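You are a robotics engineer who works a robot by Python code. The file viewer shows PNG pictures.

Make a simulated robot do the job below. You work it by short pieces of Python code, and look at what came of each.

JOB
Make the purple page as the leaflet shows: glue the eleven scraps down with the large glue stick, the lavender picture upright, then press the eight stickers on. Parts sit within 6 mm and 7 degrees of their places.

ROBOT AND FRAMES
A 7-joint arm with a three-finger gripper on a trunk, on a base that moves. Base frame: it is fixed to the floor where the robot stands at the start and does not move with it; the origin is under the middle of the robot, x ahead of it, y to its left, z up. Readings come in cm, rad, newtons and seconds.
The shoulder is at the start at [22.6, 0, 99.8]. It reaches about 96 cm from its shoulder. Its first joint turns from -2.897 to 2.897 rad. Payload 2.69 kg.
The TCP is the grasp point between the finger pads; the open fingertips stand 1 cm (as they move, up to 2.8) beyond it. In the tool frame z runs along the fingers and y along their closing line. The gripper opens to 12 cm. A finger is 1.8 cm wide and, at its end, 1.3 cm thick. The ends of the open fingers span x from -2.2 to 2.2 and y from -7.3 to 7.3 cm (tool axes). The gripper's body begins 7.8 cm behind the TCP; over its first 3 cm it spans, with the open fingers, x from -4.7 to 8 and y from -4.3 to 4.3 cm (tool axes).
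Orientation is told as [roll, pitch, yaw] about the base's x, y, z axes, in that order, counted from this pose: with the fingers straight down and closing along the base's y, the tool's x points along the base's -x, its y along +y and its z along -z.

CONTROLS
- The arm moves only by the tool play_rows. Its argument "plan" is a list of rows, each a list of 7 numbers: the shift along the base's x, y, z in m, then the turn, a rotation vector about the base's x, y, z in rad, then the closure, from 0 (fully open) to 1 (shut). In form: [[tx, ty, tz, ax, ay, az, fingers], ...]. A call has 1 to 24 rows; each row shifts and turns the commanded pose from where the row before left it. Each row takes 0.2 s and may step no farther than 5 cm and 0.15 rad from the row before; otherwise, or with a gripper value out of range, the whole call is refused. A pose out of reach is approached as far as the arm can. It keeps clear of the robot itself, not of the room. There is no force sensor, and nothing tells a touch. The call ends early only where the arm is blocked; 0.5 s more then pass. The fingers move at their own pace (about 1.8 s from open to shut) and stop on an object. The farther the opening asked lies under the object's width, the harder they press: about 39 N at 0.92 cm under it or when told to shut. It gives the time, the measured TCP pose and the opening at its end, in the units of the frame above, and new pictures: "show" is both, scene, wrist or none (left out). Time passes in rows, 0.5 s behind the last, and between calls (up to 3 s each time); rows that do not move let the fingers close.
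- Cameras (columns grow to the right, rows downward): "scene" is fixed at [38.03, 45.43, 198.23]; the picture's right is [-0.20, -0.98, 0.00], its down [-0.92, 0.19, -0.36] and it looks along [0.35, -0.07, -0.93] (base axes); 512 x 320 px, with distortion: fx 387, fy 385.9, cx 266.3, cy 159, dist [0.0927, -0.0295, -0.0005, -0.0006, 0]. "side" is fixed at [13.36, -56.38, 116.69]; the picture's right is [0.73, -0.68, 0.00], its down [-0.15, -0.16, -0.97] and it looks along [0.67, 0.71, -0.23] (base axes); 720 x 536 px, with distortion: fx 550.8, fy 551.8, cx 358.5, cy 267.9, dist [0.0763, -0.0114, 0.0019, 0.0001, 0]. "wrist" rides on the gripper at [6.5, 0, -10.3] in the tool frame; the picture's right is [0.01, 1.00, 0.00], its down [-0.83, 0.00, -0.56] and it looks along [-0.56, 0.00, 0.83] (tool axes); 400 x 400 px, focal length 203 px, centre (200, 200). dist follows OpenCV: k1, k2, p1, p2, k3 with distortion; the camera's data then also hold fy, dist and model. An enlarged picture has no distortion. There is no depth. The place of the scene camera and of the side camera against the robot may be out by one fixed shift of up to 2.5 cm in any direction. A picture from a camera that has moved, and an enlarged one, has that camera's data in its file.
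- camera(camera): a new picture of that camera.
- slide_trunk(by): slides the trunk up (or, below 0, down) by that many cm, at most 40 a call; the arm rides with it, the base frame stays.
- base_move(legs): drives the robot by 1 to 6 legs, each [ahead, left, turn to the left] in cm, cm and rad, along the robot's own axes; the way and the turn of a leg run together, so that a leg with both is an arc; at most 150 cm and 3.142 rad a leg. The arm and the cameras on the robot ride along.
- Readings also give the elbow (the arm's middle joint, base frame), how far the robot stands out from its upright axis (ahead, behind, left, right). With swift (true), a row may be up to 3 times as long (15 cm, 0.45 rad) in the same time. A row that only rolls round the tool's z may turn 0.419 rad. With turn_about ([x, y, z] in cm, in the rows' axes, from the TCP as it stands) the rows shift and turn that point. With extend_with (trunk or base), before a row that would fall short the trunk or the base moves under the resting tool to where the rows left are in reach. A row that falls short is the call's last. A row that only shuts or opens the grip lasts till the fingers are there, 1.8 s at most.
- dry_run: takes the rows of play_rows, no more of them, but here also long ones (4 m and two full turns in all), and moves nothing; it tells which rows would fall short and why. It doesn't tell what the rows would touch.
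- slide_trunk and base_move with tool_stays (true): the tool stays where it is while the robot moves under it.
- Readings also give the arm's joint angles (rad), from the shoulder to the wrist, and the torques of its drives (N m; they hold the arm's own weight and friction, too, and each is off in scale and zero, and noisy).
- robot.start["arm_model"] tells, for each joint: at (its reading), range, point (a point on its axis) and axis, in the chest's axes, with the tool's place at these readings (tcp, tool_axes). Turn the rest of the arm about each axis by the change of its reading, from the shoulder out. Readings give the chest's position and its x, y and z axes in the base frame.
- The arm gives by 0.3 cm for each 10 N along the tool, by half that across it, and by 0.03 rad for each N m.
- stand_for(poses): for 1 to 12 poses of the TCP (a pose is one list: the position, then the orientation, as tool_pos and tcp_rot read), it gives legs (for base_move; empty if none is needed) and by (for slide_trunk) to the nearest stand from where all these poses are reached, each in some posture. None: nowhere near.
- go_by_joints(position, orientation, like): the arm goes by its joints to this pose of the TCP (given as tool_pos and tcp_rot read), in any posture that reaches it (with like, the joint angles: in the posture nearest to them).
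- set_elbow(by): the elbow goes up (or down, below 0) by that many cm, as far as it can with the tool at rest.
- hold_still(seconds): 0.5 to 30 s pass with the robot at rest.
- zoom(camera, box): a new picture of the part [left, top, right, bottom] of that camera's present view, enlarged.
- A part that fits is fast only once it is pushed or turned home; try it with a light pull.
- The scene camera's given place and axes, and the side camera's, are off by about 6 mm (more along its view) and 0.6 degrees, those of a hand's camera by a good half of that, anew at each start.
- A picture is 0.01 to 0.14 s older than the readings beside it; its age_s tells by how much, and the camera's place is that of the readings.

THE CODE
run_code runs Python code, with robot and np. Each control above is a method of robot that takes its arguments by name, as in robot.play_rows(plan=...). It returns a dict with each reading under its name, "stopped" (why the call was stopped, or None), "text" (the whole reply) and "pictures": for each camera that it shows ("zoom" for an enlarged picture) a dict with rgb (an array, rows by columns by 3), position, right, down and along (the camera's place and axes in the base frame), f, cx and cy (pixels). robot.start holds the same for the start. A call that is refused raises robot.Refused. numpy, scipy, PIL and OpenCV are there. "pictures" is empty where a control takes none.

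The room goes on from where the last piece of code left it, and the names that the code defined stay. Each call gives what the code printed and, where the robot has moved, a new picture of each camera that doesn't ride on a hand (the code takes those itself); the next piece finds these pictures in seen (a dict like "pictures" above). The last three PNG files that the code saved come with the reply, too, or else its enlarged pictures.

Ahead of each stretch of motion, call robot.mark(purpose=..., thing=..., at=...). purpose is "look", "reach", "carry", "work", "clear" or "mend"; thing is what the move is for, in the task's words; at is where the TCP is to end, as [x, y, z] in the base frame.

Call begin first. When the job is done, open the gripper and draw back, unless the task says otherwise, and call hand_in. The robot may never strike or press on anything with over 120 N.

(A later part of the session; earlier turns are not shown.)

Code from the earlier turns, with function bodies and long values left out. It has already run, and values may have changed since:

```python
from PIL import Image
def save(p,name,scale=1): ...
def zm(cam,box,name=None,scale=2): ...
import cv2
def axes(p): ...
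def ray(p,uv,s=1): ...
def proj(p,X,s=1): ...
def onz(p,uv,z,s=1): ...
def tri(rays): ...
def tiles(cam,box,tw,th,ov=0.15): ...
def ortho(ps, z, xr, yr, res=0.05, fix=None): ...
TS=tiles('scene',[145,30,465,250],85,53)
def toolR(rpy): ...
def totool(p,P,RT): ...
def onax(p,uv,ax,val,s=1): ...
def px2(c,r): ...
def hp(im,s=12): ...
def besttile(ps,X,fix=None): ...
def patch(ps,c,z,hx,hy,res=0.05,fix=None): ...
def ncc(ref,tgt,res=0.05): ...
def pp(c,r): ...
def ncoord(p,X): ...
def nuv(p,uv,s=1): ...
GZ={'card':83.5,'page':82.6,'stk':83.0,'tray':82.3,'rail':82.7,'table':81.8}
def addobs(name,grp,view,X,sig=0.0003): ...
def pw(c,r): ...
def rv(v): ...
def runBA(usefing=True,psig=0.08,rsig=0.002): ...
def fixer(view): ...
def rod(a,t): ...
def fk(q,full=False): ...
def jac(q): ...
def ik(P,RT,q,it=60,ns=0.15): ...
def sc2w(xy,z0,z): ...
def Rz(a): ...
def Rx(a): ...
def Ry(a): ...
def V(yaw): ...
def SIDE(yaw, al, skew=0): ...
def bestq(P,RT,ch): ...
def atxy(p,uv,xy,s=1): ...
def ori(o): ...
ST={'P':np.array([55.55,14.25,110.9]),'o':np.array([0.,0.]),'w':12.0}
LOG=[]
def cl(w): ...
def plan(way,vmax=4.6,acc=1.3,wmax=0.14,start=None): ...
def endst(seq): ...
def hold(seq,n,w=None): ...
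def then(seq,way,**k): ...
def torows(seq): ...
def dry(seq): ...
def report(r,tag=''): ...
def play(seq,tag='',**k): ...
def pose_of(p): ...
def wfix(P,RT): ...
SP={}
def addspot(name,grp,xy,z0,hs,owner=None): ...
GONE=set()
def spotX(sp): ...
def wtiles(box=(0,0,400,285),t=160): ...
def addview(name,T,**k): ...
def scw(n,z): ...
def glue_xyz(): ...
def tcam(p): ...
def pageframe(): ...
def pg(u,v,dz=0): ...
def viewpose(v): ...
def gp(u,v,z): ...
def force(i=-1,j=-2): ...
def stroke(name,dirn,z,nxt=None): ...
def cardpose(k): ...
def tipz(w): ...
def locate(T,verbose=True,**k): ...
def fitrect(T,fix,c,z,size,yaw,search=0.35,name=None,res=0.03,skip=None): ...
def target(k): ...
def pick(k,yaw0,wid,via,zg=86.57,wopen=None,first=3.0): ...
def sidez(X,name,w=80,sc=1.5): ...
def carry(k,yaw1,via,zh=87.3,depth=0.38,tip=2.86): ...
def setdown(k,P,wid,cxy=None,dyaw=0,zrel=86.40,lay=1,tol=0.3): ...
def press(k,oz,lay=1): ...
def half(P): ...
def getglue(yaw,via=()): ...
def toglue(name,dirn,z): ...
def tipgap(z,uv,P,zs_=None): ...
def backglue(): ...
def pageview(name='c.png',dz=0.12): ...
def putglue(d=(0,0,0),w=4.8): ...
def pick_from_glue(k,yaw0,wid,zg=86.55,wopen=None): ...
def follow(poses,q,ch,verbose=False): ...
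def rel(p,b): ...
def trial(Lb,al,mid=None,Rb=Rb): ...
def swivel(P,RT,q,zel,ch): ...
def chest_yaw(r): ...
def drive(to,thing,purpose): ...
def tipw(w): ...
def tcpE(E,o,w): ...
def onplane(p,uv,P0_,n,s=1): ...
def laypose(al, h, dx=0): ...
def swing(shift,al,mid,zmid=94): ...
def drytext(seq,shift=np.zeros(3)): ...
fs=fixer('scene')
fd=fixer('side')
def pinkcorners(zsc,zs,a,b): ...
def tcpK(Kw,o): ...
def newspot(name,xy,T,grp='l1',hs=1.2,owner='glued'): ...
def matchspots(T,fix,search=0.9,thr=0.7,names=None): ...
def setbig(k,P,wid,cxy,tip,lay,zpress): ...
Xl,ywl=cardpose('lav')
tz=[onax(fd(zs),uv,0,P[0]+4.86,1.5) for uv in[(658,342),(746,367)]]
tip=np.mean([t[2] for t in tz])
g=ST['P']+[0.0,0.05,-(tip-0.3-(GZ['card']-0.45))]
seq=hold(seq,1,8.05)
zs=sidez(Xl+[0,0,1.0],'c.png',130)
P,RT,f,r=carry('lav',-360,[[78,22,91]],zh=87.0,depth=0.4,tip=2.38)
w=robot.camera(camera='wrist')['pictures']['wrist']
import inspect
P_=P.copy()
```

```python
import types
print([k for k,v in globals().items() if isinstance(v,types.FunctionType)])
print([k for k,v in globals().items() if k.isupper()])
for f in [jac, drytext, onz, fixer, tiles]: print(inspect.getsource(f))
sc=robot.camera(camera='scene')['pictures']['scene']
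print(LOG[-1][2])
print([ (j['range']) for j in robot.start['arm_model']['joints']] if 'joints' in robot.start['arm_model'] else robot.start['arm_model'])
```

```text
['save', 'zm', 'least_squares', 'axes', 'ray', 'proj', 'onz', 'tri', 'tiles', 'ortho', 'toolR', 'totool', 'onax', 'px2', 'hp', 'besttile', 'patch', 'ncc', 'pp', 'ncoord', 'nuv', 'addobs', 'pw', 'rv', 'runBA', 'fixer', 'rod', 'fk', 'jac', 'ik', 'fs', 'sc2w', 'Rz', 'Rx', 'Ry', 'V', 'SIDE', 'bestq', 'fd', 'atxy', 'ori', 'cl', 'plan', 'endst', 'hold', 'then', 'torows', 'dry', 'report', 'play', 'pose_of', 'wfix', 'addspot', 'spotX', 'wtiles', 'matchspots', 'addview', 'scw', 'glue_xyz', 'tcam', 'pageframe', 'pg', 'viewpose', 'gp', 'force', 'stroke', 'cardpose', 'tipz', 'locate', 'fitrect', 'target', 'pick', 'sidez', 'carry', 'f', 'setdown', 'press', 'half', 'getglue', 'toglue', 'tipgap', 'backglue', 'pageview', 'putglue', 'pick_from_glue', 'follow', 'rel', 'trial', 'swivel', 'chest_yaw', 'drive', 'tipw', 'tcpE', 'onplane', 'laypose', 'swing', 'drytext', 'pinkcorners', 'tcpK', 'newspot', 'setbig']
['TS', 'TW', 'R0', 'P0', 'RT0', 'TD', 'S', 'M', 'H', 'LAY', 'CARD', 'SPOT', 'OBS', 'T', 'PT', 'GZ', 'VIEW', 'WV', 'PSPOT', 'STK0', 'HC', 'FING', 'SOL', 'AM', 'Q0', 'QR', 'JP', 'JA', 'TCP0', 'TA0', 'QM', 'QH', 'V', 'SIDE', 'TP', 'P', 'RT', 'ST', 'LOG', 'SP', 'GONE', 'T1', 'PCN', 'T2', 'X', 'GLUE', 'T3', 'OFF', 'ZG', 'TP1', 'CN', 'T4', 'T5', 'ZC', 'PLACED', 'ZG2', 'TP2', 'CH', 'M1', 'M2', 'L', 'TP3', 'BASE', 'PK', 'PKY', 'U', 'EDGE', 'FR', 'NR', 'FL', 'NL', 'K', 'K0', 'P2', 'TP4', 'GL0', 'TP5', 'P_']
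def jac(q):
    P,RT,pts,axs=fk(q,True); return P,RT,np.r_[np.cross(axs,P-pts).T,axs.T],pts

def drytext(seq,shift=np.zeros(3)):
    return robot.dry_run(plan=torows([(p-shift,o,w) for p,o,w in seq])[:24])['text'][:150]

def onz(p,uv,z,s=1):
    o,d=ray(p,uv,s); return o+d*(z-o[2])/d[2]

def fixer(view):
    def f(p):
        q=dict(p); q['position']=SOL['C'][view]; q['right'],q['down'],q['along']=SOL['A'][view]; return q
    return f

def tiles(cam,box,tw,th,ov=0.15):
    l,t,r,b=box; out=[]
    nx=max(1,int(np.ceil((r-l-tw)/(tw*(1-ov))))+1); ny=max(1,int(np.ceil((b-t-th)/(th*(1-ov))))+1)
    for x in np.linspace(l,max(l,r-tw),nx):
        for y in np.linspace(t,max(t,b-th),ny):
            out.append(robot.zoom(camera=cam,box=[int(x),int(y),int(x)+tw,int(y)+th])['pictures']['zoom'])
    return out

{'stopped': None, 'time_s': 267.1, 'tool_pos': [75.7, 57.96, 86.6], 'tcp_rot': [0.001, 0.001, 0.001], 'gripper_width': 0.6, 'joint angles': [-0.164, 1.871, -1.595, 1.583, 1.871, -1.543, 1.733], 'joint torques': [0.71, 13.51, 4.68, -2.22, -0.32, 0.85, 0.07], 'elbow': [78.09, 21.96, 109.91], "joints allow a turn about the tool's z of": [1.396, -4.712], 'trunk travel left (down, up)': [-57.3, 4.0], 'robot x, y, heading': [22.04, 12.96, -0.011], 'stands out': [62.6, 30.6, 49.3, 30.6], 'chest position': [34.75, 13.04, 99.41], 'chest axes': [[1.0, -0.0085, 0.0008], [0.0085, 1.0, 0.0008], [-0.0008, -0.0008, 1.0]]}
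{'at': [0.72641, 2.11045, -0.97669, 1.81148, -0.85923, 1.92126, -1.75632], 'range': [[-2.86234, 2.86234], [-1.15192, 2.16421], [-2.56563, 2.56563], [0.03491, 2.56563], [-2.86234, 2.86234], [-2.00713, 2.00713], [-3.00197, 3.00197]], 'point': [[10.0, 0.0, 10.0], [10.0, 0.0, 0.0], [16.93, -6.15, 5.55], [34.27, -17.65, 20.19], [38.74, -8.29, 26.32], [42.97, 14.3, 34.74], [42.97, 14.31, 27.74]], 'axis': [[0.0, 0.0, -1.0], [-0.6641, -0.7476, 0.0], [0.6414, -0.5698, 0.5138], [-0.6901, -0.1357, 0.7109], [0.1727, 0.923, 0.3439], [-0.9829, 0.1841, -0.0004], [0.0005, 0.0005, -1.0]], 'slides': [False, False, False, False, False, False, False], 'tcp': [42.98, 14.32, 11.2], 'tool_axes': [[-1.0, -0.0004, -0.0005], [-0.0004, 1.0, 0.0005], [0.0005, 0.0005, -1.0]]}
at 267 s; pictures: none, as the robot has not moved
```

```python
for e in LOG[-45:]:
    print(e[0], e[1]['P'].round(0), e[1]['o'].round(0), np.round(e[2]['joint angles'],2), e[2]['elbow'], e[2]['chest position'])
for uv in [(108,140),(233,118)]: print(onz(fs(sc),uv,81.8))
```

```text
red down [80. 66. 87.] [-180.    0.] [-0.13  1.86 -1.61  1.43 -1.28  1.57  1.56] [76.37, 30.58, 109.81] [32.48, 22.5, 99.5]
red press [80. 66. 86.] [-180.    0.] [-0.13  1.85 -1.62  1.44 -1.29  1.56  1.56] [76.17, 30.72, 109.25] [32.42, 22.46, 99.51]
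glue grip [94. 31. 93.] [-180.    0.] [ 0.67  1.83 -1.39  1.62 -1.3   1.73  0.99] [71.65, 3.57, 109.79] [32.48, 22.59, 99.87]
glue over page [76. 56. 94.] [-180.    0.] [ 0.18  1.92 -1.39  1.8  -1.19  1.66  1.67] [76.32, 19.63, 112.58] [32.48, 22.59, 99.87]
stroke pink [76. 60. 93.] [-180.    0.] [ 0.04  1.92 -1.44  1.68 -1.2   1.66  1.67] [76.59, 24.74, 112.73] [32.44, 22.56, 99.87]
over holder [94. 31. 96.] [-180.    0.] [ 0.66  1.87 -1.35  1.57 -1.26  1.78  0.97] [71.38, 4.22, 111.12] [32.48, 22.59, 99.88]
glue in [94. 31. 93.] [-180.    0.] [ 0.68  1.83 -1.39  1.62 -1.3   1.74  0.99] [71.5, 3.38, 109.6] [32.48, 22.59, 99.88]
off glue [94. 31. 99.] [-180.    0.] [ 0.65  1.91 -1.32  1.52 -1.23  1.82  0.95] [71.41, 5.06, 112.74] [32.47, 22.59, 99.88]
base [96.  6. 99.] [-180.    0.] [ 0.65  1.91 -1.32  1.52 -1.23  1.82  0.95] [73.59, -19.73, 112.66] [34.49, -2.59, 99.83]
pinch high [ 92. -27.  90.] [-182.  -78.] [ 1.21  1.22 -1.03  0.99 -0.75  1.96  0.14] [59.82, -33.22, 89.11] [34.57, -2.72, 99.84]
elbow [ 92. -27.  90.] [-182.  -78.] [ 1.21  1.75 -2.11  0.98  0.17  1.8  -0.4 ] [60.49, -34.81, 105.14] [34.51, -2.84, 100.05]
pinch low [ 92. -26.  86.] [-182.  -78.] [ 1.2   1.69 -2.12  0.99  0.12  1.76 -0.44] [60.55, -34.93, 102.71] [34.5, -2.84, 100.04]
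pinch in [ 93. -24.  86.] [-182.  -78.] [ 1.21  1.73 -2.14  1.08  0.15  1.7  -0.45] [59.94, -35.3, 104.0] [34.59, -2.56, 99.81]
pinch close [ 93. -24.  87.] [-182.  -78.] [ 1.22  1.75 -2.12  1.09  0.16  1.7  -0.43] [59.89, -34.96, 104.25] [34.59, -2.57, 99.81]
pink up [ 93. -24.  94.] [-182.  -81.] [ 1.24  1.82 -2.07  1.11  0.24  1.74 -0.36] [59.03, -35.16, 107.26] [34.6, -2.56, 99.77]
base [60. 17. 94.] [-182.  -81.] [ 1.24  1.82 -2.07  1.11  0.24  1.74 -0.36] [25.98, 5.63, 107.21] [1.71, 38.28, 99.74]
pink over [66. 58. 89.] [-270.  -78.] [ 0.6   1.18 -1.58  2.26 -0.12 -1.67 -0.23] [41.1, 22.14, 86.25] [1.61, 38.37, 99.94]
pink far edge [66. 58. 87.] [-270.  -78.] [ 0.6   1.19 -1.61  2.26 -0.13 -1.66 -0.21] [41.37, 22.52, 85.99] [1.63, 38.34, 99.63]
pink eased [67. 58. 88.] [-270.  -52.] [ 0.49  1.2  -1.27  2.11  0.45 -1.8  -0.39] [43.0, 25.01, 87.94] [1.63, 38.34, 99.62]
pink off [66. 58. 87.] [-270.  -52.] [ 0.49  1.2  -1.28  2.13  0.45 -1.81 -0.38] [43.25, 25.19, 87.42] [1.62, 38.34, 99.62]
pink upright [72. 58. 87.] [-270.    0.] [ 0.22  1.54 -1.19  1.14  1.38 -1.9  -0.69] [47.65, 33.89, 99.44] [1.62, 38.33, 99.58]
pink slide [71. 58. 86.] [-270.    0.] [ 0.23  1.52 -1.2   1.18  1.37 -1.9  -0.67] [47.55, 33.0, 99.12] [1.61, 38.34, 99.58]
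pink press [76. 58. 86.] [-270.    0.] [ 0.14  1.62 -1.33  0.9   1.46 -1.79 -0.82] [47.58, 36.38, 102.19] [1.54, 38.28, 99.62]
up [ 61.  56. 100.] [-270.    0.] [ 0.44  1.9  -1.28  1.49  1.89 -1.87 -0.44] [43.58, 26.98, 112.07] [1.59, 38.3, 99.58]
base [ 94.  31. 100.] [-270.    0.] [ 0.44  1.9  -1.28  1.49  1.89 -1.87 -0.44] [76.51, 1.28, 112.07] [34.69, 13.22, 99.48]
glue grip [94. 31. 93.] [-270.    0.] [ 0.46  1.78 -1.35  1.61  1.8  -1.77 -0.39] [77.41, 0.09, 108.08] [34.7, 13.12, 99.69]
glue over page [78. 58. 94.] [-270.    0.] [-0.18  1.88 -1.45  1.44  1.87 -1.72  0.08] [77.98, 22.18, 110.84] [34.75, 13.14, 99.47]
stroke white [74. 58. 93.] [-270.    0.] [-0.18  1.89 -1.45  1.57  1.88 -1.68  0.21] [77.74, 22.54, 111.3] [34.73, 13.18, 99.76]
over holder [94. 31. 96.] [-270.    0.] [ 0.45  1.82 -1.31  1.56  1.82 -1.83 -0.4 ] [77.75, 0.81, 109.85] [34.74, 13.15, 99.72]
glue in [94. 31. 93.] [-270.    0.] [ 0.46  1.78 -1.35  1.61  1.8  -1.78 -0.39] [77.37, 0.3, 107.95] [34.77, 13.1, 99.65]
white hover [106. -15.  87.] [-268.    0.] [ 0.84  1.72 -1.52  0.84  1.66 -1.71 -1.61] [70.9, -11.04, 104.98] [34.68, 13.21, 99.33]
white grip [106. -15.  85.] [-268.    0.] [ 0.85  1.7  -1.52  0.85  1.64 -1.7  -1.61] [70.72, -11.67, 104.58] [34.68, 13.21, 99.33]
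white over [76. 58. 86.] [-360.    0.] [-0.16  1.83 -1.56  1.58  1.82 -1.58  1.74] [78.39, 21.74, 108.69] [34.77, 13.18, 99.61]
white down [76. 58. 87.] [-360.    0.] [-0.16  1.84 -1.55  1.58  1.83 -1.58  1.74] [78.28, 21.91, 109.51] [34.79, 13.22, 99.77]
white press [76. 58. 86.] [-360.    0.] [-0.17  1.82 -1.56  1.58  1.82 -1.58  1.74] [78.72, 22.26, 108.86] [34.64, 13.04, 99.64]
glue grip [94. 31. 93.] [-360.    0.] [ 0.47  1.81 -1.37  1.61  1.82 -1.75  1.18] [77.41, 0.03, 108.8] [34.77, 13.08, 99.61]
glue over page [76. 56. 94.] [-360.    0.] [-0.11  1.92 -1.45  1.58  1.92 -1.68  1.72] [77.89, 20.02, 111.89] [34.67, 13.1, 99.5]
stroke lav [76. 60. 93.] [-360.    0.] [-0.26  1.92 -1.51  1.41  1.9  -1.68  1.69] [76.85, 24.52, 111.85] [34.64, 13.06, 99.53]
over holder [94. 31. 96.] [-360.    0.] [ 0.46  1.87 -1.35  1.56  1.87 -1.78  1.16] [76.61, 0.76, 111.05] [34.66, 13.09, 99.53]
glue in [94. 31. 93.] [-360.    0.] [ 0.47  1.82 -1.38  1.6   1.83 -1.75  1.17] [77.13, 0.07, 109.03] [34.66, 13.09, 99.53]
lav hover [ 80. -16.  87.] [-272.    0.] [ 1.65  1.72 -1.38  1.92  1.78 -1.7  -1.25] [45.12, -22.72, 105.88] [34.58, 13.06, 99.72]
lav grip [ 80. -16.  86.] [-272.    0.] [ 1.65  1.7  -1.4   1.94  1.75 -1.68 -1.24] [45.04, -22.83, 104.92] [34.58, 13.06, 99.72]
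lav over [76. 58. 87.] [-360.    0.] [-0.17  1.87 -1.59  1.57  1.87 -1.55  1.73] [77.87, 22.17, 110.0] [34.59, 13.07, 99.7]
lav down [76. 58. 87.] [-360.    0.] [-0.16  1.89 -1.59  1.57  1.88 -1.55  1.73] [77.81, 22.19, 110.39] [34.83, 13.09, 99.41]
lav press [76. 58. 86.] [-360.    0.] [-0.16  1.87 -1.6   1.58  1.87 -1.54  1.73] [78.09, 21.96, 109.91] [34.75, 13.04, 99.41]
[96.416 85.459 81.8  ]
[96.344 44.817 81.8  ]
at 267 s; pictures: none, as the robot has not moved
```

```python
STK={'wflower':((64.9,35.05),'purple',-358.1,-360),'orange':((83.75,28.75),'green',-360,-360),'wstar':((71.4,28.15),'red',-376.1,-342),'pheart':((77.5,28.4),'teal',-358.1,-180),
'tealdot':((65.25,27.85),'grey',-180,-180),'ystar':((77.2,35.6),'black',-160.1,-198),'wheart':((71,35.3),'magenta',-178.1,-360),'yflower':((83.45,35.95),'blue',-358.1,-360)}
poses=[(ST['P'].copy(),ST['o'].copy())]; nm=[]
for k,(xy,sc_,y1,y2) in STK.items():
    poses.append((np.array([*xy,86.4]),np.array([y1,0.]))); poses.append((np.array([*target(sc_)[0][:2],86.4]),np.array([y2,0.]))); nm+=[k,sc_]
q=np.array(LOG[-1][2]['joint angles']); ch=np.array(LOG[-1][2]['chest position'])
for d in [(0,0),(-6,9),(-8,5)]:
    print('shift',d)
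    ps=[(poses[0][0]+[*d,0],poses[0][1])]+poses[1:]
    out,_=follow(ps,q.copy(),ch+[*d,0])
    for n,o in zip(nm,out): print('  ',n,o)
print(robot.stand_for(poses=[[*map(float,p),0,0,float(np.radians((o[0]+180)%360-180))] for p,o in poses[1:13]])['text'])
```

```text
shift (0, 0)
   wflower (np.float64(0.13), np.float64(0.0), array([ 0.44,  1.79, -1.29,  2.43,  1.93, -1.58,  1.99]), array([ 78.,   1., 108.]))
   purple (np.float64(0.27), np.float64(0.0), array([-0.36,  1.76, -1.59,  1.01,  1.74, -1.66,  1.38]), array([ 77.,  29., 106.]))
   orange (np.float64(0.36), np.float64(0.0), array([ 0.67,  1.79, -1.41,  2.05,  1.84, -1.61,  1.4 ]), array([ 74.,  -6., 108.]))
   green (np.float64(0.37), np.float64(0.0), array([-0.42,  1.78, -1.55,  1.35,  1.77, -1.63,  1.78]), array([ 75.,  31., 107.]))
   wstar (np.float64(0.16), np.float64(0.0), array([ 0.74,  1.79, -1.3 ,  2.41,  1.92, -1.59,  1.99]), array([ 73.,  -8., 108.]))
   red (np.float64(0.25), np.float64(0.0), array([-0.42,  1.76, -1.57,  1.11,  1.75, -1.65,  1.23]), array([ 76.,  31., 106.]))
   pheart (np.float64(0.32), np.float64(0.0), array([ 0.72,  1.79, -1.36,  2.24,  1.87, -1.6 ,  1.52]), array([ 73.,  -7., 108.]))
   teal (np.float64(0.35), np.float64(0.0), array([-0.02,  1.77, -1.53,  1.44,  1.77, -1.64, -1.67]), array([ 80.,  17., 107.]))
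   tealdot (np.float64(0.01), np.float64(0.0), array([ 0.71,  1.78, -1.22,  2.56,  1.98, -1.59, -1.25]), array([ 73.,  -7., 108.]))
   grey (np.float64(0.12), np.float64(0.0), array([ 0.09,  1.79, -1.48,  1.74,  1.8 , -1.62, -1.48]), array([ 80.,  13., 107.]))
   ystar (np.float64(0.38), np.float64(0.0), array([ 0.49,  1.78, -1.39,  2.14,  1.85, -1.61, -1.82]), array([ 77.,  -0., 107.]))
   black (np.float64(0.36), np.float64(0.0), array([ 0.06,  1.8 , -1.45,  1.95,  1.83, -1.6 , -0.92]), array([ 80.,  14., 108.]))
   wheart (np.float64(0.27), np.float64(0.0), array([ 0.48,  1.78, -1.33,  2.3 ,  1.88, -1.61, -1.33]), array([ 77.,  -0., 108.]))
   magenta (np.float64(0.28), np.float64(0.0), array([-0.09,  1.81, -1.44,  1.98,  1.84, -1.59,  2.09]), array([ 79.,  20., 108.]))
   yflower (np.float64(0.37), np.float64(0.0), array([ 0.47,  1.78, -1.44,  1.95,  1.82, -1.61,  1.47]), array([ 78.,   0., 107.]))
   blue (np.float64(0.37), np.float64(0.0), array([-0.37,  1.79, -1.52,  1.61,  1.8 , -1.61,  2.  ]), array([ 76.,  29., 108.]))
shift (-6, 9)
   wflower (np.float64(0.12), np.float64(0.0), array([ 0.81,  1.78, -1.27,  2.45,  1.93, -1.59,  1.64]), array([ 65.,  -1., 108.]))
   purple (np.float64(0.24), np.float64(0.0), array([-0.12,  1.77, -1.57,  1.15,  1.75, -1.65,  1.28]), array([ 73.,  30., 106.]))
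   orange (np.float64(0.37), np.float64(0.0), array([ 0.84,  1.79, -1.44,  1.93,  1.82, -1.61,  1.11]), array([ 65.,  -2., 108.]))
   green (np.float64(0.37), np.float64(0.0), array([-0.14,  1.79, -1.52,  1.57,  1.79, -1.62,  1.72]), array([ 73.,  30., 107.]))
   wstar (np.float64(0.23), np.float64(0.0), array([ 1.02,  1.78, -1.32,  2.33,  1.89, -1.6 ,  1.62]), array([ 60.,  -6., 108.]))
   red (np.float64(0.29), np.float64(0.0), array([-0.16,  1.77, -1.55,  1.3 ,  1.76, -1.64,  1.16]), array([ 73.,  31., 107.]))
   pheart (np.float64(0.37), np.float64(0.0), array([ 0.94,  1.78, -1.39,  2.14,  1.85, -1.61,  1.19]), array([ 62.,  -4., 108.]))
   teal (np.float64(0.37), np.float64(0.0), array([ 0.19,  1.77, -1.52,  1.48,  1.77, -1.64, -1.84]), array([ 74.,  19., 107.]))
   tealdot (np.float64(0.06), np.float64(0.0), array([ 1.09,  1.77, -1.24,  2.51,  1.95, -1.6 , -1.68]), array([ 58.,  -7., 108.]))
   grey (np.float64(0.15), np.float64(0.0), array([ 0.33,  1.79, -1.48,  1.79,  1.8 , -1.62, -1.67]), array([ 73.,  14., 108.]))
   ystar (np.float64(0.38), np.float64(0.0), array([ 0.74,  1.77, -1.39,  2.09,  1.83, -1.62, -2.11]), array([ 67.,   1., 107.]))
   black (np.float64(0.36), np.float64(0.0), array([ 0.35,  1.8 , -1.43,  2.04,  1.84, -1.59, -1.12]), array([ 73.,  13., 108.]))
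   wheart (np.float64(0.28), np.float64(0.0), array([ 0.79,  1.77, -1.34,  2.28,  1.87, -1.61, -1.65]), array([ 66.,  -0., 107.]))
   magenta (np.float64(0.29), np.float64(0.0), array([ 0.22,  1.8 , -1.4 ,  2.12,  1.86, -1.59,  1.92]), array([ 74.,  18., 108.]))
   yflower (np.float64(0.37), np.float64(0.0), array([ 0.67,  1.78, -1.45,  1.89,  1.81, -1.62,  1.21]), array([ 69.,   3., 107.]))
   blue (np.float64(0.36), np.float64(0.0), array([-0.08,  1.8 , -1.48,  1.82,  1.82, -1.6 ,  1.92]), array([ 73.,  28., 108.]))
shift (-8, 5)
   wflower (np.float64(0.22), np.float64(0.0), array([ 0.67,  1.78, -1.32,  2.34,  1.9 , -1.6 ,  1.67]), array([ 66.,  -1., 108.]))
   purple (np.float64(0.34), np.float64(0.0), array([-0.29,  1.75, -1.6 ,  0.87,  1.73, -1.67,  1.17]), array([ 70.,  32., 106.]))
   orange (np.float64(0.35), np.float64(0.0), array([ 0.72,  1.79, -1.46,  1.84,  1.81, -1.62,  1.14]), array([ 65.,  -2., 107.]))
   green (np.float64(0.37), np.float64(0.0), array([-0.26,  1.78, -1.55,  1.36,  1.77, -1.63,  1.63]), array([ 70.,  30., 107.]))
   wstar (np.float64(0.32), np.float64(0.0), array([ 0.88,  1.79, -1.36,  2.24,  1.87, -1.6 ,  1.68]), array([ 62.,  -7., 108.]))
   red (np.float64(0.35), np.float64(0.0), array([-0.31,  1.76, -1.58,  1.05,  1.74, -1.66,  1.05]), array([ 69.,  32., 106.]))
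   pheart (np.float64(0.36), np.float64(0.0), array([ 0.81,  1.79, -1.41,  2.05,  1.84, -1.61,  1.23]), array([ 63.,  -5., 108.]))
   teal (np.float64(0.36), np.float64(0.0), array([ 0.05,  1.77, -1.55,  1.29,  1.75, -1.65, -1.89]), array([ 72.,  20., 107.]))
   tealdot (np.float64(0.14), np.float64(0.0), array([ 0.93,  1.78, -1.29,  2.42,  1.92, -1.6 , -1.61]), array([ 60.,  -8., 108.]))
   grey (np.float64(0.25), np.float64(0.0), array([ 0.21,  1.78, -1.5 ,  1.63,  1.79, -1.62, -1.7 ]), array([ 72.,  14., 107.]))
   ystar (np.float64(0.38), np.float64(0.0), array([ 0.61,  1.77, -1.42,  1.98,  1.82, -1.62, -2.09]), array([ 68.,   1., 107.]))
   black (np.float64(0.36), np.float64(0.0), array([ 0.23,  1.8 , -1.46,  1.89,  1.82, -1.6 , -1.15]), array([ 72.,  13., 108.]))
   wheart (np.float64(0.38), np.float64(0.0), array([ 0.65,  1.78, -1.37,  2.17,  1.85, -1.61, -1.63]), array([ 67.,  -1., 107.]))
   magenta (np.float64(0.36), np.float64(0.0), array([ 0.12,  1.8 , -1.44,  1.98,  1.83, -1.6 ,  1.87]), array([ 72.,  17., 108.]))
   yflower (np.float64(0.37), np.float64(0.0), array([ 0.54,  1.78, -1.47,  1.77,  1.8 , -1.62,  1.21]), array([ 69.,   3., 107.]))
   blue (np.float64(0.37), np.float64(0.0), array([-0.18,  1.79, -1.51,  1.65,  1.8 , -1.61,  1.84]), array([ 71.,  28., 108.]))
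legs: [[0.0, 15.0, 0.0]]
by: -10.0
at 267 s; pictures: scene, side
```

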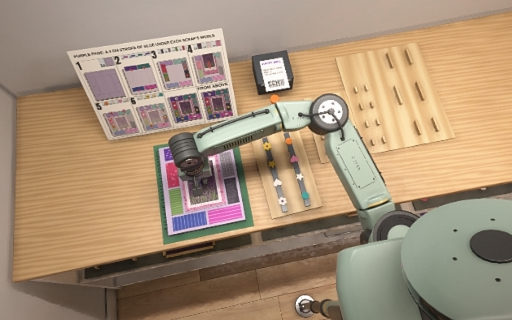

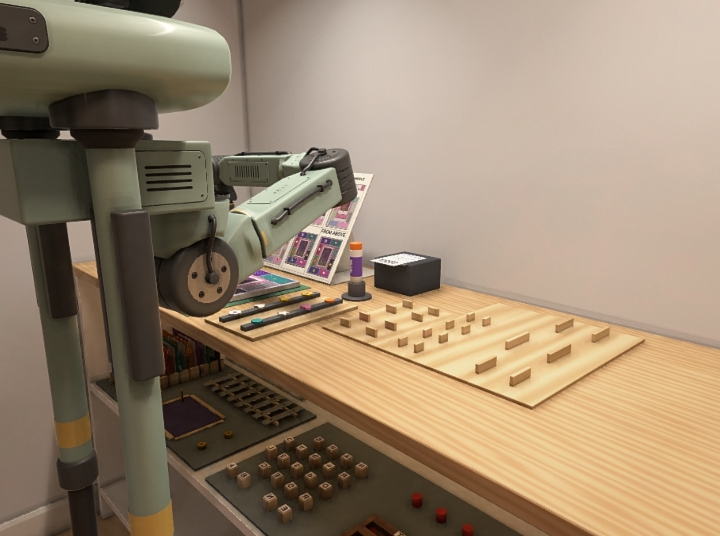

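```python
def dr(ps,shift=(0,0)):
    seq=[]
    for p,o in ps: seq.append((np.array(p,float)-[*shift,0],np.array(o,float),3.5))
    return robot.dry_run(plan=torows(seq))['text'][:260]
for sh in [(0,0),(-2,0),(-5,0),(-6,3)]:
    print(sh)
    print('  ',dr([(ST['P']+[0,0,4],ST['o'])]+poses[1:7],sh))
    print('  ',dr([(ST['P']+[0,0,4],ST['o'])]+[poses[7],((82,40,90),(-270,0))]+poses[8:13],sh))
    print('  ',dr([(ST['P']+[0,0,4],ST['o']),((82,40,90),(-270,0)),poses[13],((68,44,90),(-270,0))]+poses[14:],sh))
```

```text
(0, 0)
   every row is in reach
   every row is in reach
   every row is in reach
(-2, 0)
   every row is in reach
   every row is in reach
   every row is in reach
(-5, 0)
   every row is in reach
   every row is in reach
   every row is in reach
(-6, 3)
   every row is in reach
   every row is in reach
   every row is in reach
at 267 s; pictures: scene, side
```

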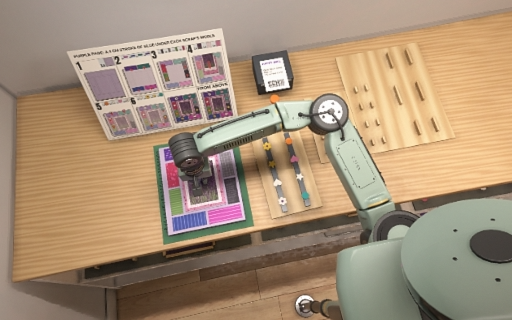

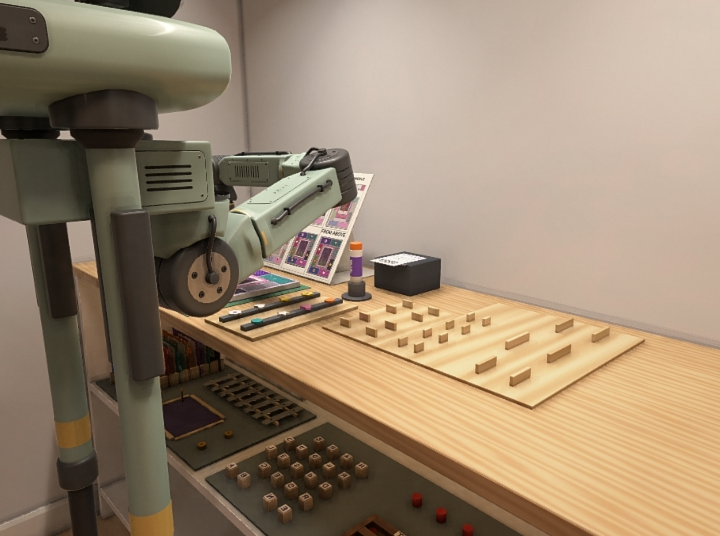

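```python
SH={}; ims=[]
for k in STK:
    c=np.array(STK[k][0]); res=0.0125; h=1.7
    im=patch(TS,c,GZ['stk'],h,h,res,fs); f=cv2.GaussianBlur(im.astype(np.float32),(0,0),1.5); n=f.shape[0]
    yy,xx=np.mgrid[:n,:n]; rr=np.hypot(xx-n/2,yy-n/2)*res
    ring=(rr>0.5)&(rr<0.75) if 'flower' in k else rr<0.3
    col=np.median(f[ring],0); d=np.linalg.norm(f-col,axis=2)
    m=(d<38).astype(np.uint8); m=cv2.morphologyEx(m,cv2.MORPH_OPEN,np.ones((3,3),np.uint8))
    cs=cv2.findContours(m,cv2.RETR_EXTERNAL,cv2.CHAIN_APPROX_NONE)[0]
    cs=[q for q in cs if cv2.pointPolygonTest(q,(n/2,n/2),False)>0][0]
    Xc=np.stack([c[0]+h-(cs[:,0,1]+.5)*res,c[1]+h-(cs[:,0,0]+.5)*res],1); mo=cv2.moments(cs)
    cen=np.array([c[0]+h-(mo['m01']/mo['m00']+.5)*res,c[1]+h-(mo['m10']/mo['m00']+.5)*res])
    L_=(Xc-cen)@Rz(1.9)[:2,:2]
    z=(L_[:,0]+1j*L_[:,1]); nsym={'flower':6,'star':5}.get(k[1:],0); ang=None
    if nsym:
        mm=np.zeros_like(m); cv2.drawContours(mm,[cs],-1,1,-1); w_=(c[0]+h-(yy+.5)*res-cen[0]+1j*(c[1]+h-(xx+.5)*res-cen[1]))[mm>0]
        ang=np.degrees(np.angle(np.sum(w_**nsym)))/nsym
    print(k,'centroid',cen.round(2),'x',L_[:,0].min().round(2),L_[:,0].max().round(2),'y',L_[:,1].min().round(2),L_[:,1].max().round(2),'rmax',np.abs(z).max().round(2),'rmin',np.abs(z).min().round(2),'ang',ang,'widest at x',L_[np.abs(L_[:,1])>np.abs(L_[:,1]).max()-0.05,0].mean().round(2),col)
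    SH[k]=dict(c=cen,L=L_,col=col,ang=ang)
    v=im.copy(); cv2.drawContours(v,[cs],-1,(255,0,0),1); ims.append(v[:270,:270])
Image.fromarray(np.vstack([np.hstack(ims[:4]),np.hstack(ims[4:])])).save('a.png')
```

```text
wflower centroid [64.79 34.95] x -1.31 1.31 y -1.2 1.2 rmax 1.32 rmin 0.87 ang 2.9351014873421186 widest at x -0.02 [254.76  248.492 237.428]
Traceback (most recent call last):
  File "code97", line 7, in <module>
    col=np.median(f[ring],0); d=np.linalg.norm(f-col,axis=2)
                  ~^^^^^^
IndexError: boolean index did not match indexed array along axis 1; size of axis is 272 but size of corresponding boolean axis is 273
at 267 s; pictures: none, as the robot has not moved
```

```python
SH={}; ims=[]
def blob(im,c,h,res,col=None,thr=38,flower=False):
    f=cv2.GaussianBlur(im.astype(np.float32),(0,0),1.5); n0,n1=f.shape[:2]
    yy,xx=np.mgrid[:n0,:n1]; rr=np.hypot(xx-n1/2,yy-n0/2)*res
    ring=(rr>0.5)&(rr<0.75) if flower else rr<0.3
    if col is None: col=np.median(f[ring],0)
    m=(np.linalg.norm(f-col,axis=2)<thr).astype(np.uint8); m=cv2.morphologyEx(m,cv2.MORPH_OPEN,np.ones((3,3),np.uint8))
    cs=[q for q in cv2.findContours(m,cv2.RETR_EXTERNAL,cv2.CHAIN_APPROX_NONE)[0] if cv2.pointPolygonTest(q,(n1/2,n0/2),False)>0][0]
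    mm=np.zeros_like(m); cv2.drawContours(mm,[cs],-1,1,-1); W=(c[0]+h-(yy+.5)*res+1j*(c[1]+h-(xx+.5)*res))[mm>0]
    Xc=np.stack([c[0]+h-(cs[:,0,1]+.5)*res,c[1]+h-(cs[:,0,0]+.5)*res],1)
    return cs,Xc,W,col
for k in STK:
    c=np.array(STK[k][0]); res=0.0125; h=1.7
    im=patch(TS,c,GZ['stk'],h,h,res,fs); cs,Xc,W,col=blob(im,c,h,res,flower='flower' in k)
    cen=np.array([W.mean().real,W.mean().imag]); L_=(Xc-cen)@Rz(1.9)[:2,:2]
    z=(L_[:,0]+1j*L_[:,1]); nsym={'flower':6,'star':5,'heart':3}.get(k[1:],0); ang=None
    if nsym:
        s_=np.sum((W-W.mean())**nsym)*(-1 if nsym==5 else 1); ang=round(np.degrees(np.angle(s_))/nsym,1)
    print(k,'centroid',cen.round(2),'x',L_[:,0].min().round(2),L_[:,0].max().round(2),'y',L_[:,1].min().round(2),L_[:,1].max().round(2),'rmax',np.abs(z).max().round(2),'rmin',np.abs(z).min().round(2),'ang',ang,'widest at x',L_[np.abs(L_[:,1])>np.abs(L_[:,1]).max()-0.05,0].mean().round(2),col.round())
    SH[k]=dict(c=cen,L=L_,col=col,ang=ang)
    v=im.copy(); cv2.drawContours(v,[cs],-1,(255,0,0),1); ims.append(v[:270,:270])
Image.fromarray(np.vstack([np.hstack(ims[:4]),np.hstack(ims[4:])])).save('a.png')
```

```text
wflower centroid [64.79 34.95] x -1.31 1.31 y -1.2 1.2 rmax 1.32 rmin 0.87 ang 2.9 widest at x -0.02 [255. 248. 237.]
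orange centroid [83.72 28.7 ] x -1.06 1.06 y -1.09 1.07 rmax 1.09 rmin 1.03 ang None widest at x -0.02 [255. 163.  87.]
wstar centroid [71.33 28.08] x -1.29 1.05 y -1.24 1.22 rmax 1.31 rmin 0.66 ang 3.1 widest at x -0.37 [255. 251. 241.]
pheart centroid [77.32 28.36] x -0.89 1.34 y -1.32 1.29 rmax 1.35 rmin 0.39 ang 3.7 widest at x -0.24 [255. 177. 210.]
tealdot centroid [65.15 27.77] x -1.06 1.06 y -1.05 1.05 rmax 1.07 rmin 1.04 ang None widest at x -0.02 [ 84. 187. 179.]
ystar centroid [77.16 35.59] x -1.28 1.05 y -1.26 1.22 rmax 1.31 rmin 0.67 ang 3.1 widest at x -0.36 [255. 230. 105.]
wheart centroid [70.75 35.25] x -0.89 1.34 y -1.29 1.28 rmax 1.34 rmin 0.39 ang 3.2 widest at x -0.25 [255. 251. 241.]
yflower centroid [83.36 35.9 ] x -1.3 1.3 y -1.22 1.21 rmax 1.34 rmin 0.88 ang 3.0 widest at x 0.03 [255. 230. 105.]
at 267 s; pictures: a.png
```

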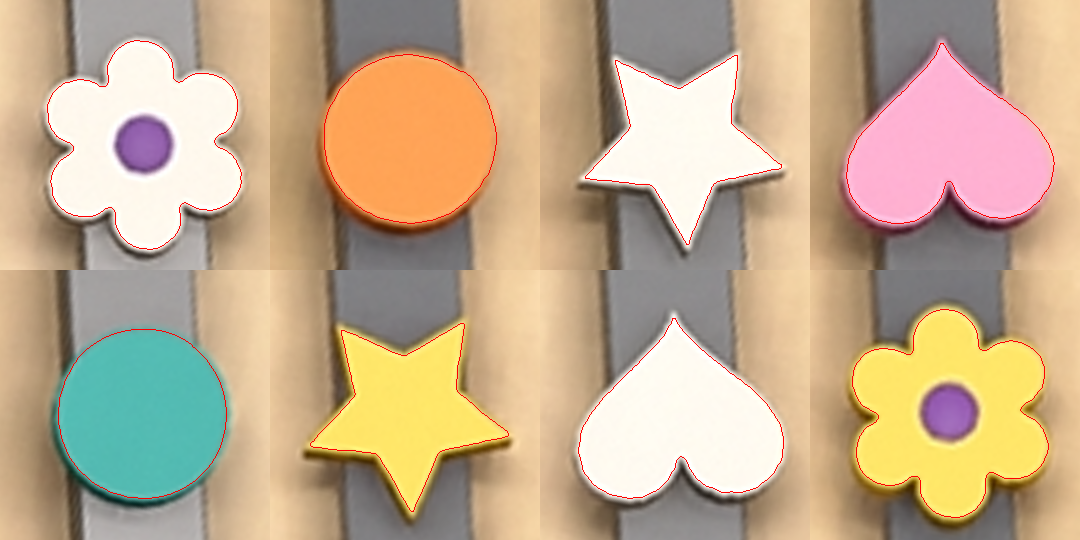

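```python
TY=2.95
NAMES={'wflower':'white flower sticker','orange':'orange dot sticker','wstar':'white star sticker','pheart':'pink heart sticker','tealdot':'teal dot sticker','ystar':'yellow star sticker','wheart':'white heart sticker','yflower':'yellow flower sticker'}
u_=lambda a:np.array([np.cos(np.radians(a)),np.sin(np.radians(a))])
SK={}
for k,(sc_,y1,y2,wid) in {'wflower':('purple',-360+TY,-360,2.48),'orange':('green',-360+TY,-360,2.16),'wstar':('red',-378+TY,-342,2.5),'pheart':('teal',-360+TY,-180,2.66),
    'tealdot':('grey',-180+TY,-180,2.16),'ystar':('black',-162+TY,-198,2.5),'wheart':('magenta',-180+TY,-360,2.66),'yflower':('blue',-360+TY,-360,2.48)}.items():
    c=SH[k]['c']; org=c.copy(); g=c.copy()
    if 'heart' in k: org=c+0.225*u_(TY); g=c-0.22*u_(TY)
    if 'star' in k: g=c+0.13*u_(y1-90)
    SK[k]=dict(scrap=sc_,y1=y1,y2=y2,wid=wid,org=org,g=g,c=c)
for i,xy in enumerate([(86.35,36.05),(86.7,28.85),(61.85,34.8),(62.2,27.6)]): addspot_=newspot('sr%d'%i,xy,TS,'rail',1.3,'rail')
def stk_hover(k,z=87.7):
    s=SK[k]; g=s['g']; a=ST['P'].copy(); d=g-a[:2]; d/=np.linalg.norm(d)
    robot.mark(purpose='reach',thing=NAMES[k],at=[*map(float,g),86.4])
    way=[dict(p=[a[0],a[1],a[2]+1.3],v=1.5,r=0.6,w=s['wid']+1.4),dict(p=[*(a[:2]+d*1.5),91],r=4),dict(p=[*(g-d*1.0),91],r=4,o=(s['y1'],0)),dict(p=[*g,z],v=2)]
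    r=play(plan(way),k+' hover'); T=wtiles(); P,RT=locate(T); return T,P,RT
T,P,RT=stk_hover('wflower')
w=robot.camera(camera='wrist')['pictures']['wrist']; save(w,'a.png',2)
Image.fromarray(ortho(T,GZ['stk'],(61,75),(28,42),0.02,wfix(P,RT))).save('b.png')
TP6=pageview('c.png')
```

```text
wflower hover t 269.6 cmd [64.79 34.95 87.7 ] [-357.    0.] err [0.04 0.16 0.1 ] rot [ 0.006 -0.001 -0.004] w 3.87 stopped None
    q [ 0.44  1.84 -1.26  2.42  1.97 -1.56  1.96] elbow [77.11, 0.92, 110.07] tau [0.7, 10.64, 6.33, -3.42, 0.05, 0.06, 0.04] cmd-fk [34.91 12.73 99.52] trunk [-57.3, 4.0]
locate 5 ['s_wflower', 's_ystar', 's_wheart', 'g7', 'g8'] true-cmd [-0.03  0.06  0.07] sd [0.04 0.03 0.05] rot deg [ 0.32 -0.02 -0.25] res 1.1
at 270 s; pictures: scene, side, a.png, b.png, c.png
```

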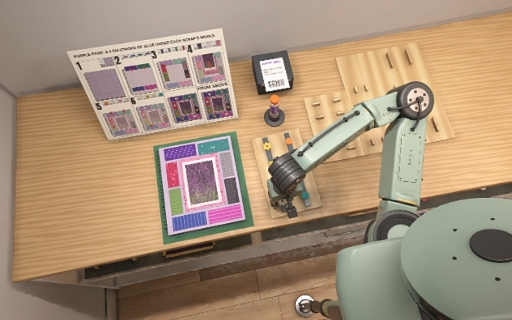

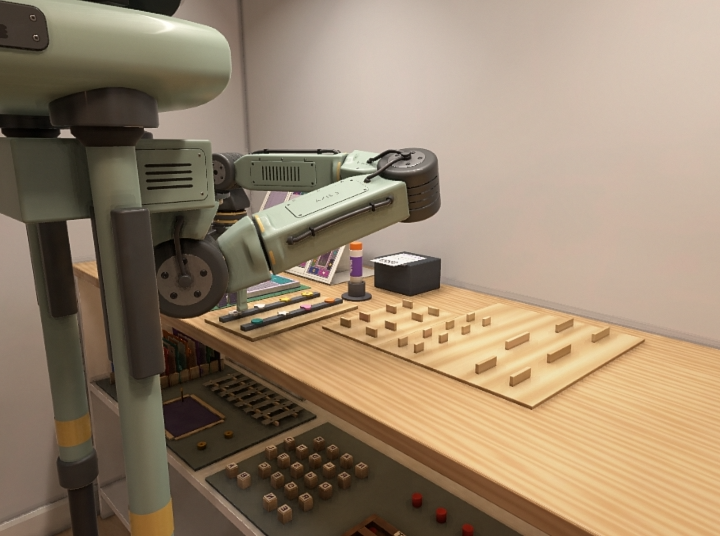

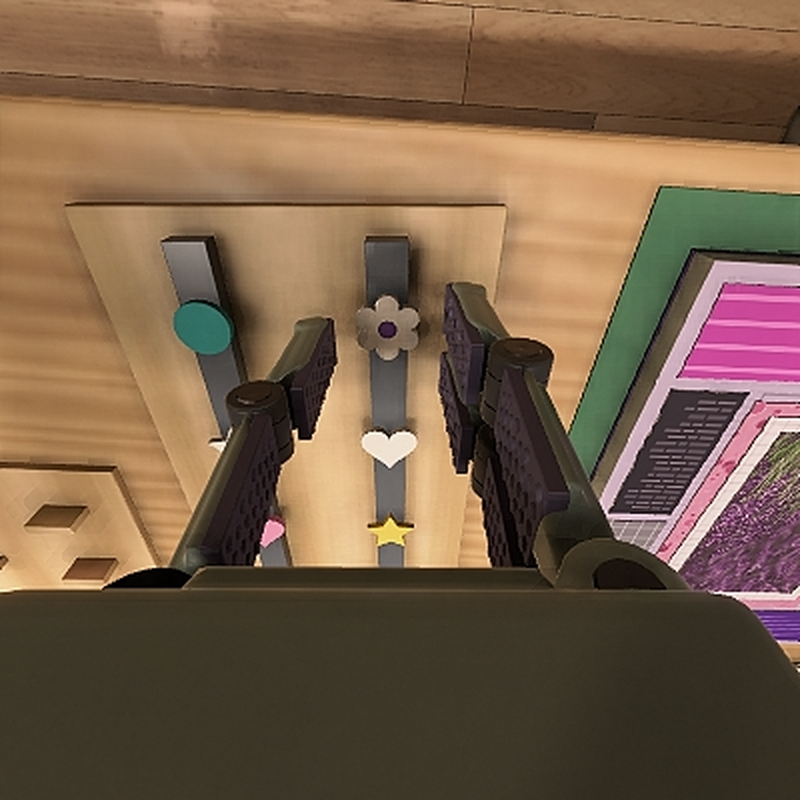

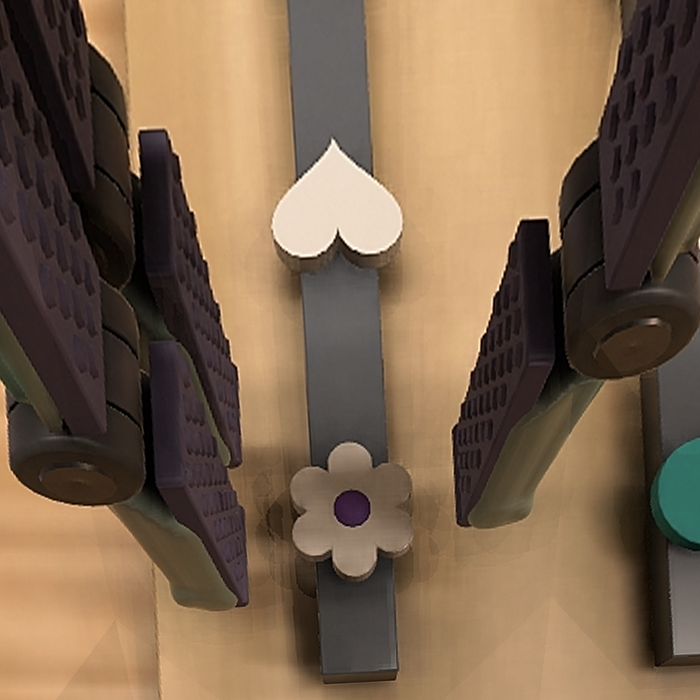

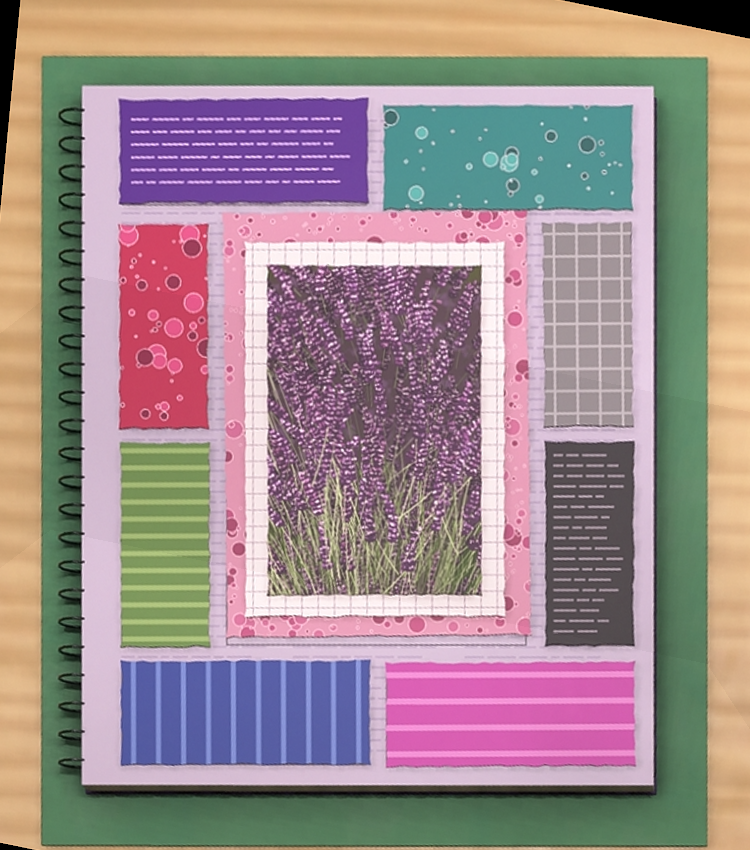

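```python
for i,xy in enumerate([(66.6,57.9),(62.6,57.9),(66.8,47.9),(62.6,47.9),(66.8,67.6),(62.6,67.6),(75.6,47.9),(75.6,51.3),(75.6,64.6),(75.6,67.6),(67.2,51.6),(67.2,64.4),(84.4,64.4),(84.4,51.6),(88.6,57.9),(88.6,67.6),(88.6,47.9),(84.4,47.9),(84.4,67.6)]):
    newspot('h%d'%i,xy,TP6,'l1',1.0)
GZ['l3']=GZ['page']+0.36
for i,xy in enumerate([(70.5,55.5),(70.5,60.5),(75.5,55.5),(75.5,60.5),(80.5,55.5),(80.5,60.5)]): newspot('l%d'%i,xy,TP6,'l3',1.2)
SP['g1']['owner']='pink'
def stk_grip(k,P,dz=0.08):
    s=SK[k]; off=P-ST['P']; p=np.r_[s['g'],GZ['rail']+dz+2.95]-off
    robot.mark(purpose='reach',thing=NAMES[k],at=p.tolist())
    seq=plan([dict(p=p,v=0.8)]); seq=hold(seq,1,s['wid']-0.7); seq=hold(seq,1)
    return play(seq,k+' grip')
r=stk_grip('wflower',P); print(force())
T=wtiles(); P,RT=locate(T)
Image.fromarray(ortho(T,GZ['stk'],(61,69),(31,39),0.0125,wfix(P,RT))).save('b.png')
sidez([64.8,35,84],'a.png',60)
```

```text
wflower grip t 271.5 cmd [64.82 34.89 86.32] [-357.    0.] err [-0.01  0.08  0.02] rot [ 0.004 -0.002  0.006] w 2.42 stopped None
    q [ 0.44  1.82 -1.3   2.44  1.93 -1.55  1.96] elbow [77.26, 1.3, 109.43] tau [1.26, 10.94, 6.5, -3.33, 0.09, 0.1, 0.03] cmd-fk [34.96 12.79 99.56] trunk [-57.3, 4.0]
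[ 0.154  0.047 -0.6  ]
locate 8 ['s_wflower', 's_wheart', 'g7', 'g8', 'sr3', 'h2', 'h6', 'h7'] true-cmd [-0.15  0.01  0.11] sd [0.03 0.03 0.04] rot deg [-0.14  0.03  0.01] res 3.2
at 272 s; pictures: scene, side, b.png, a.png
```

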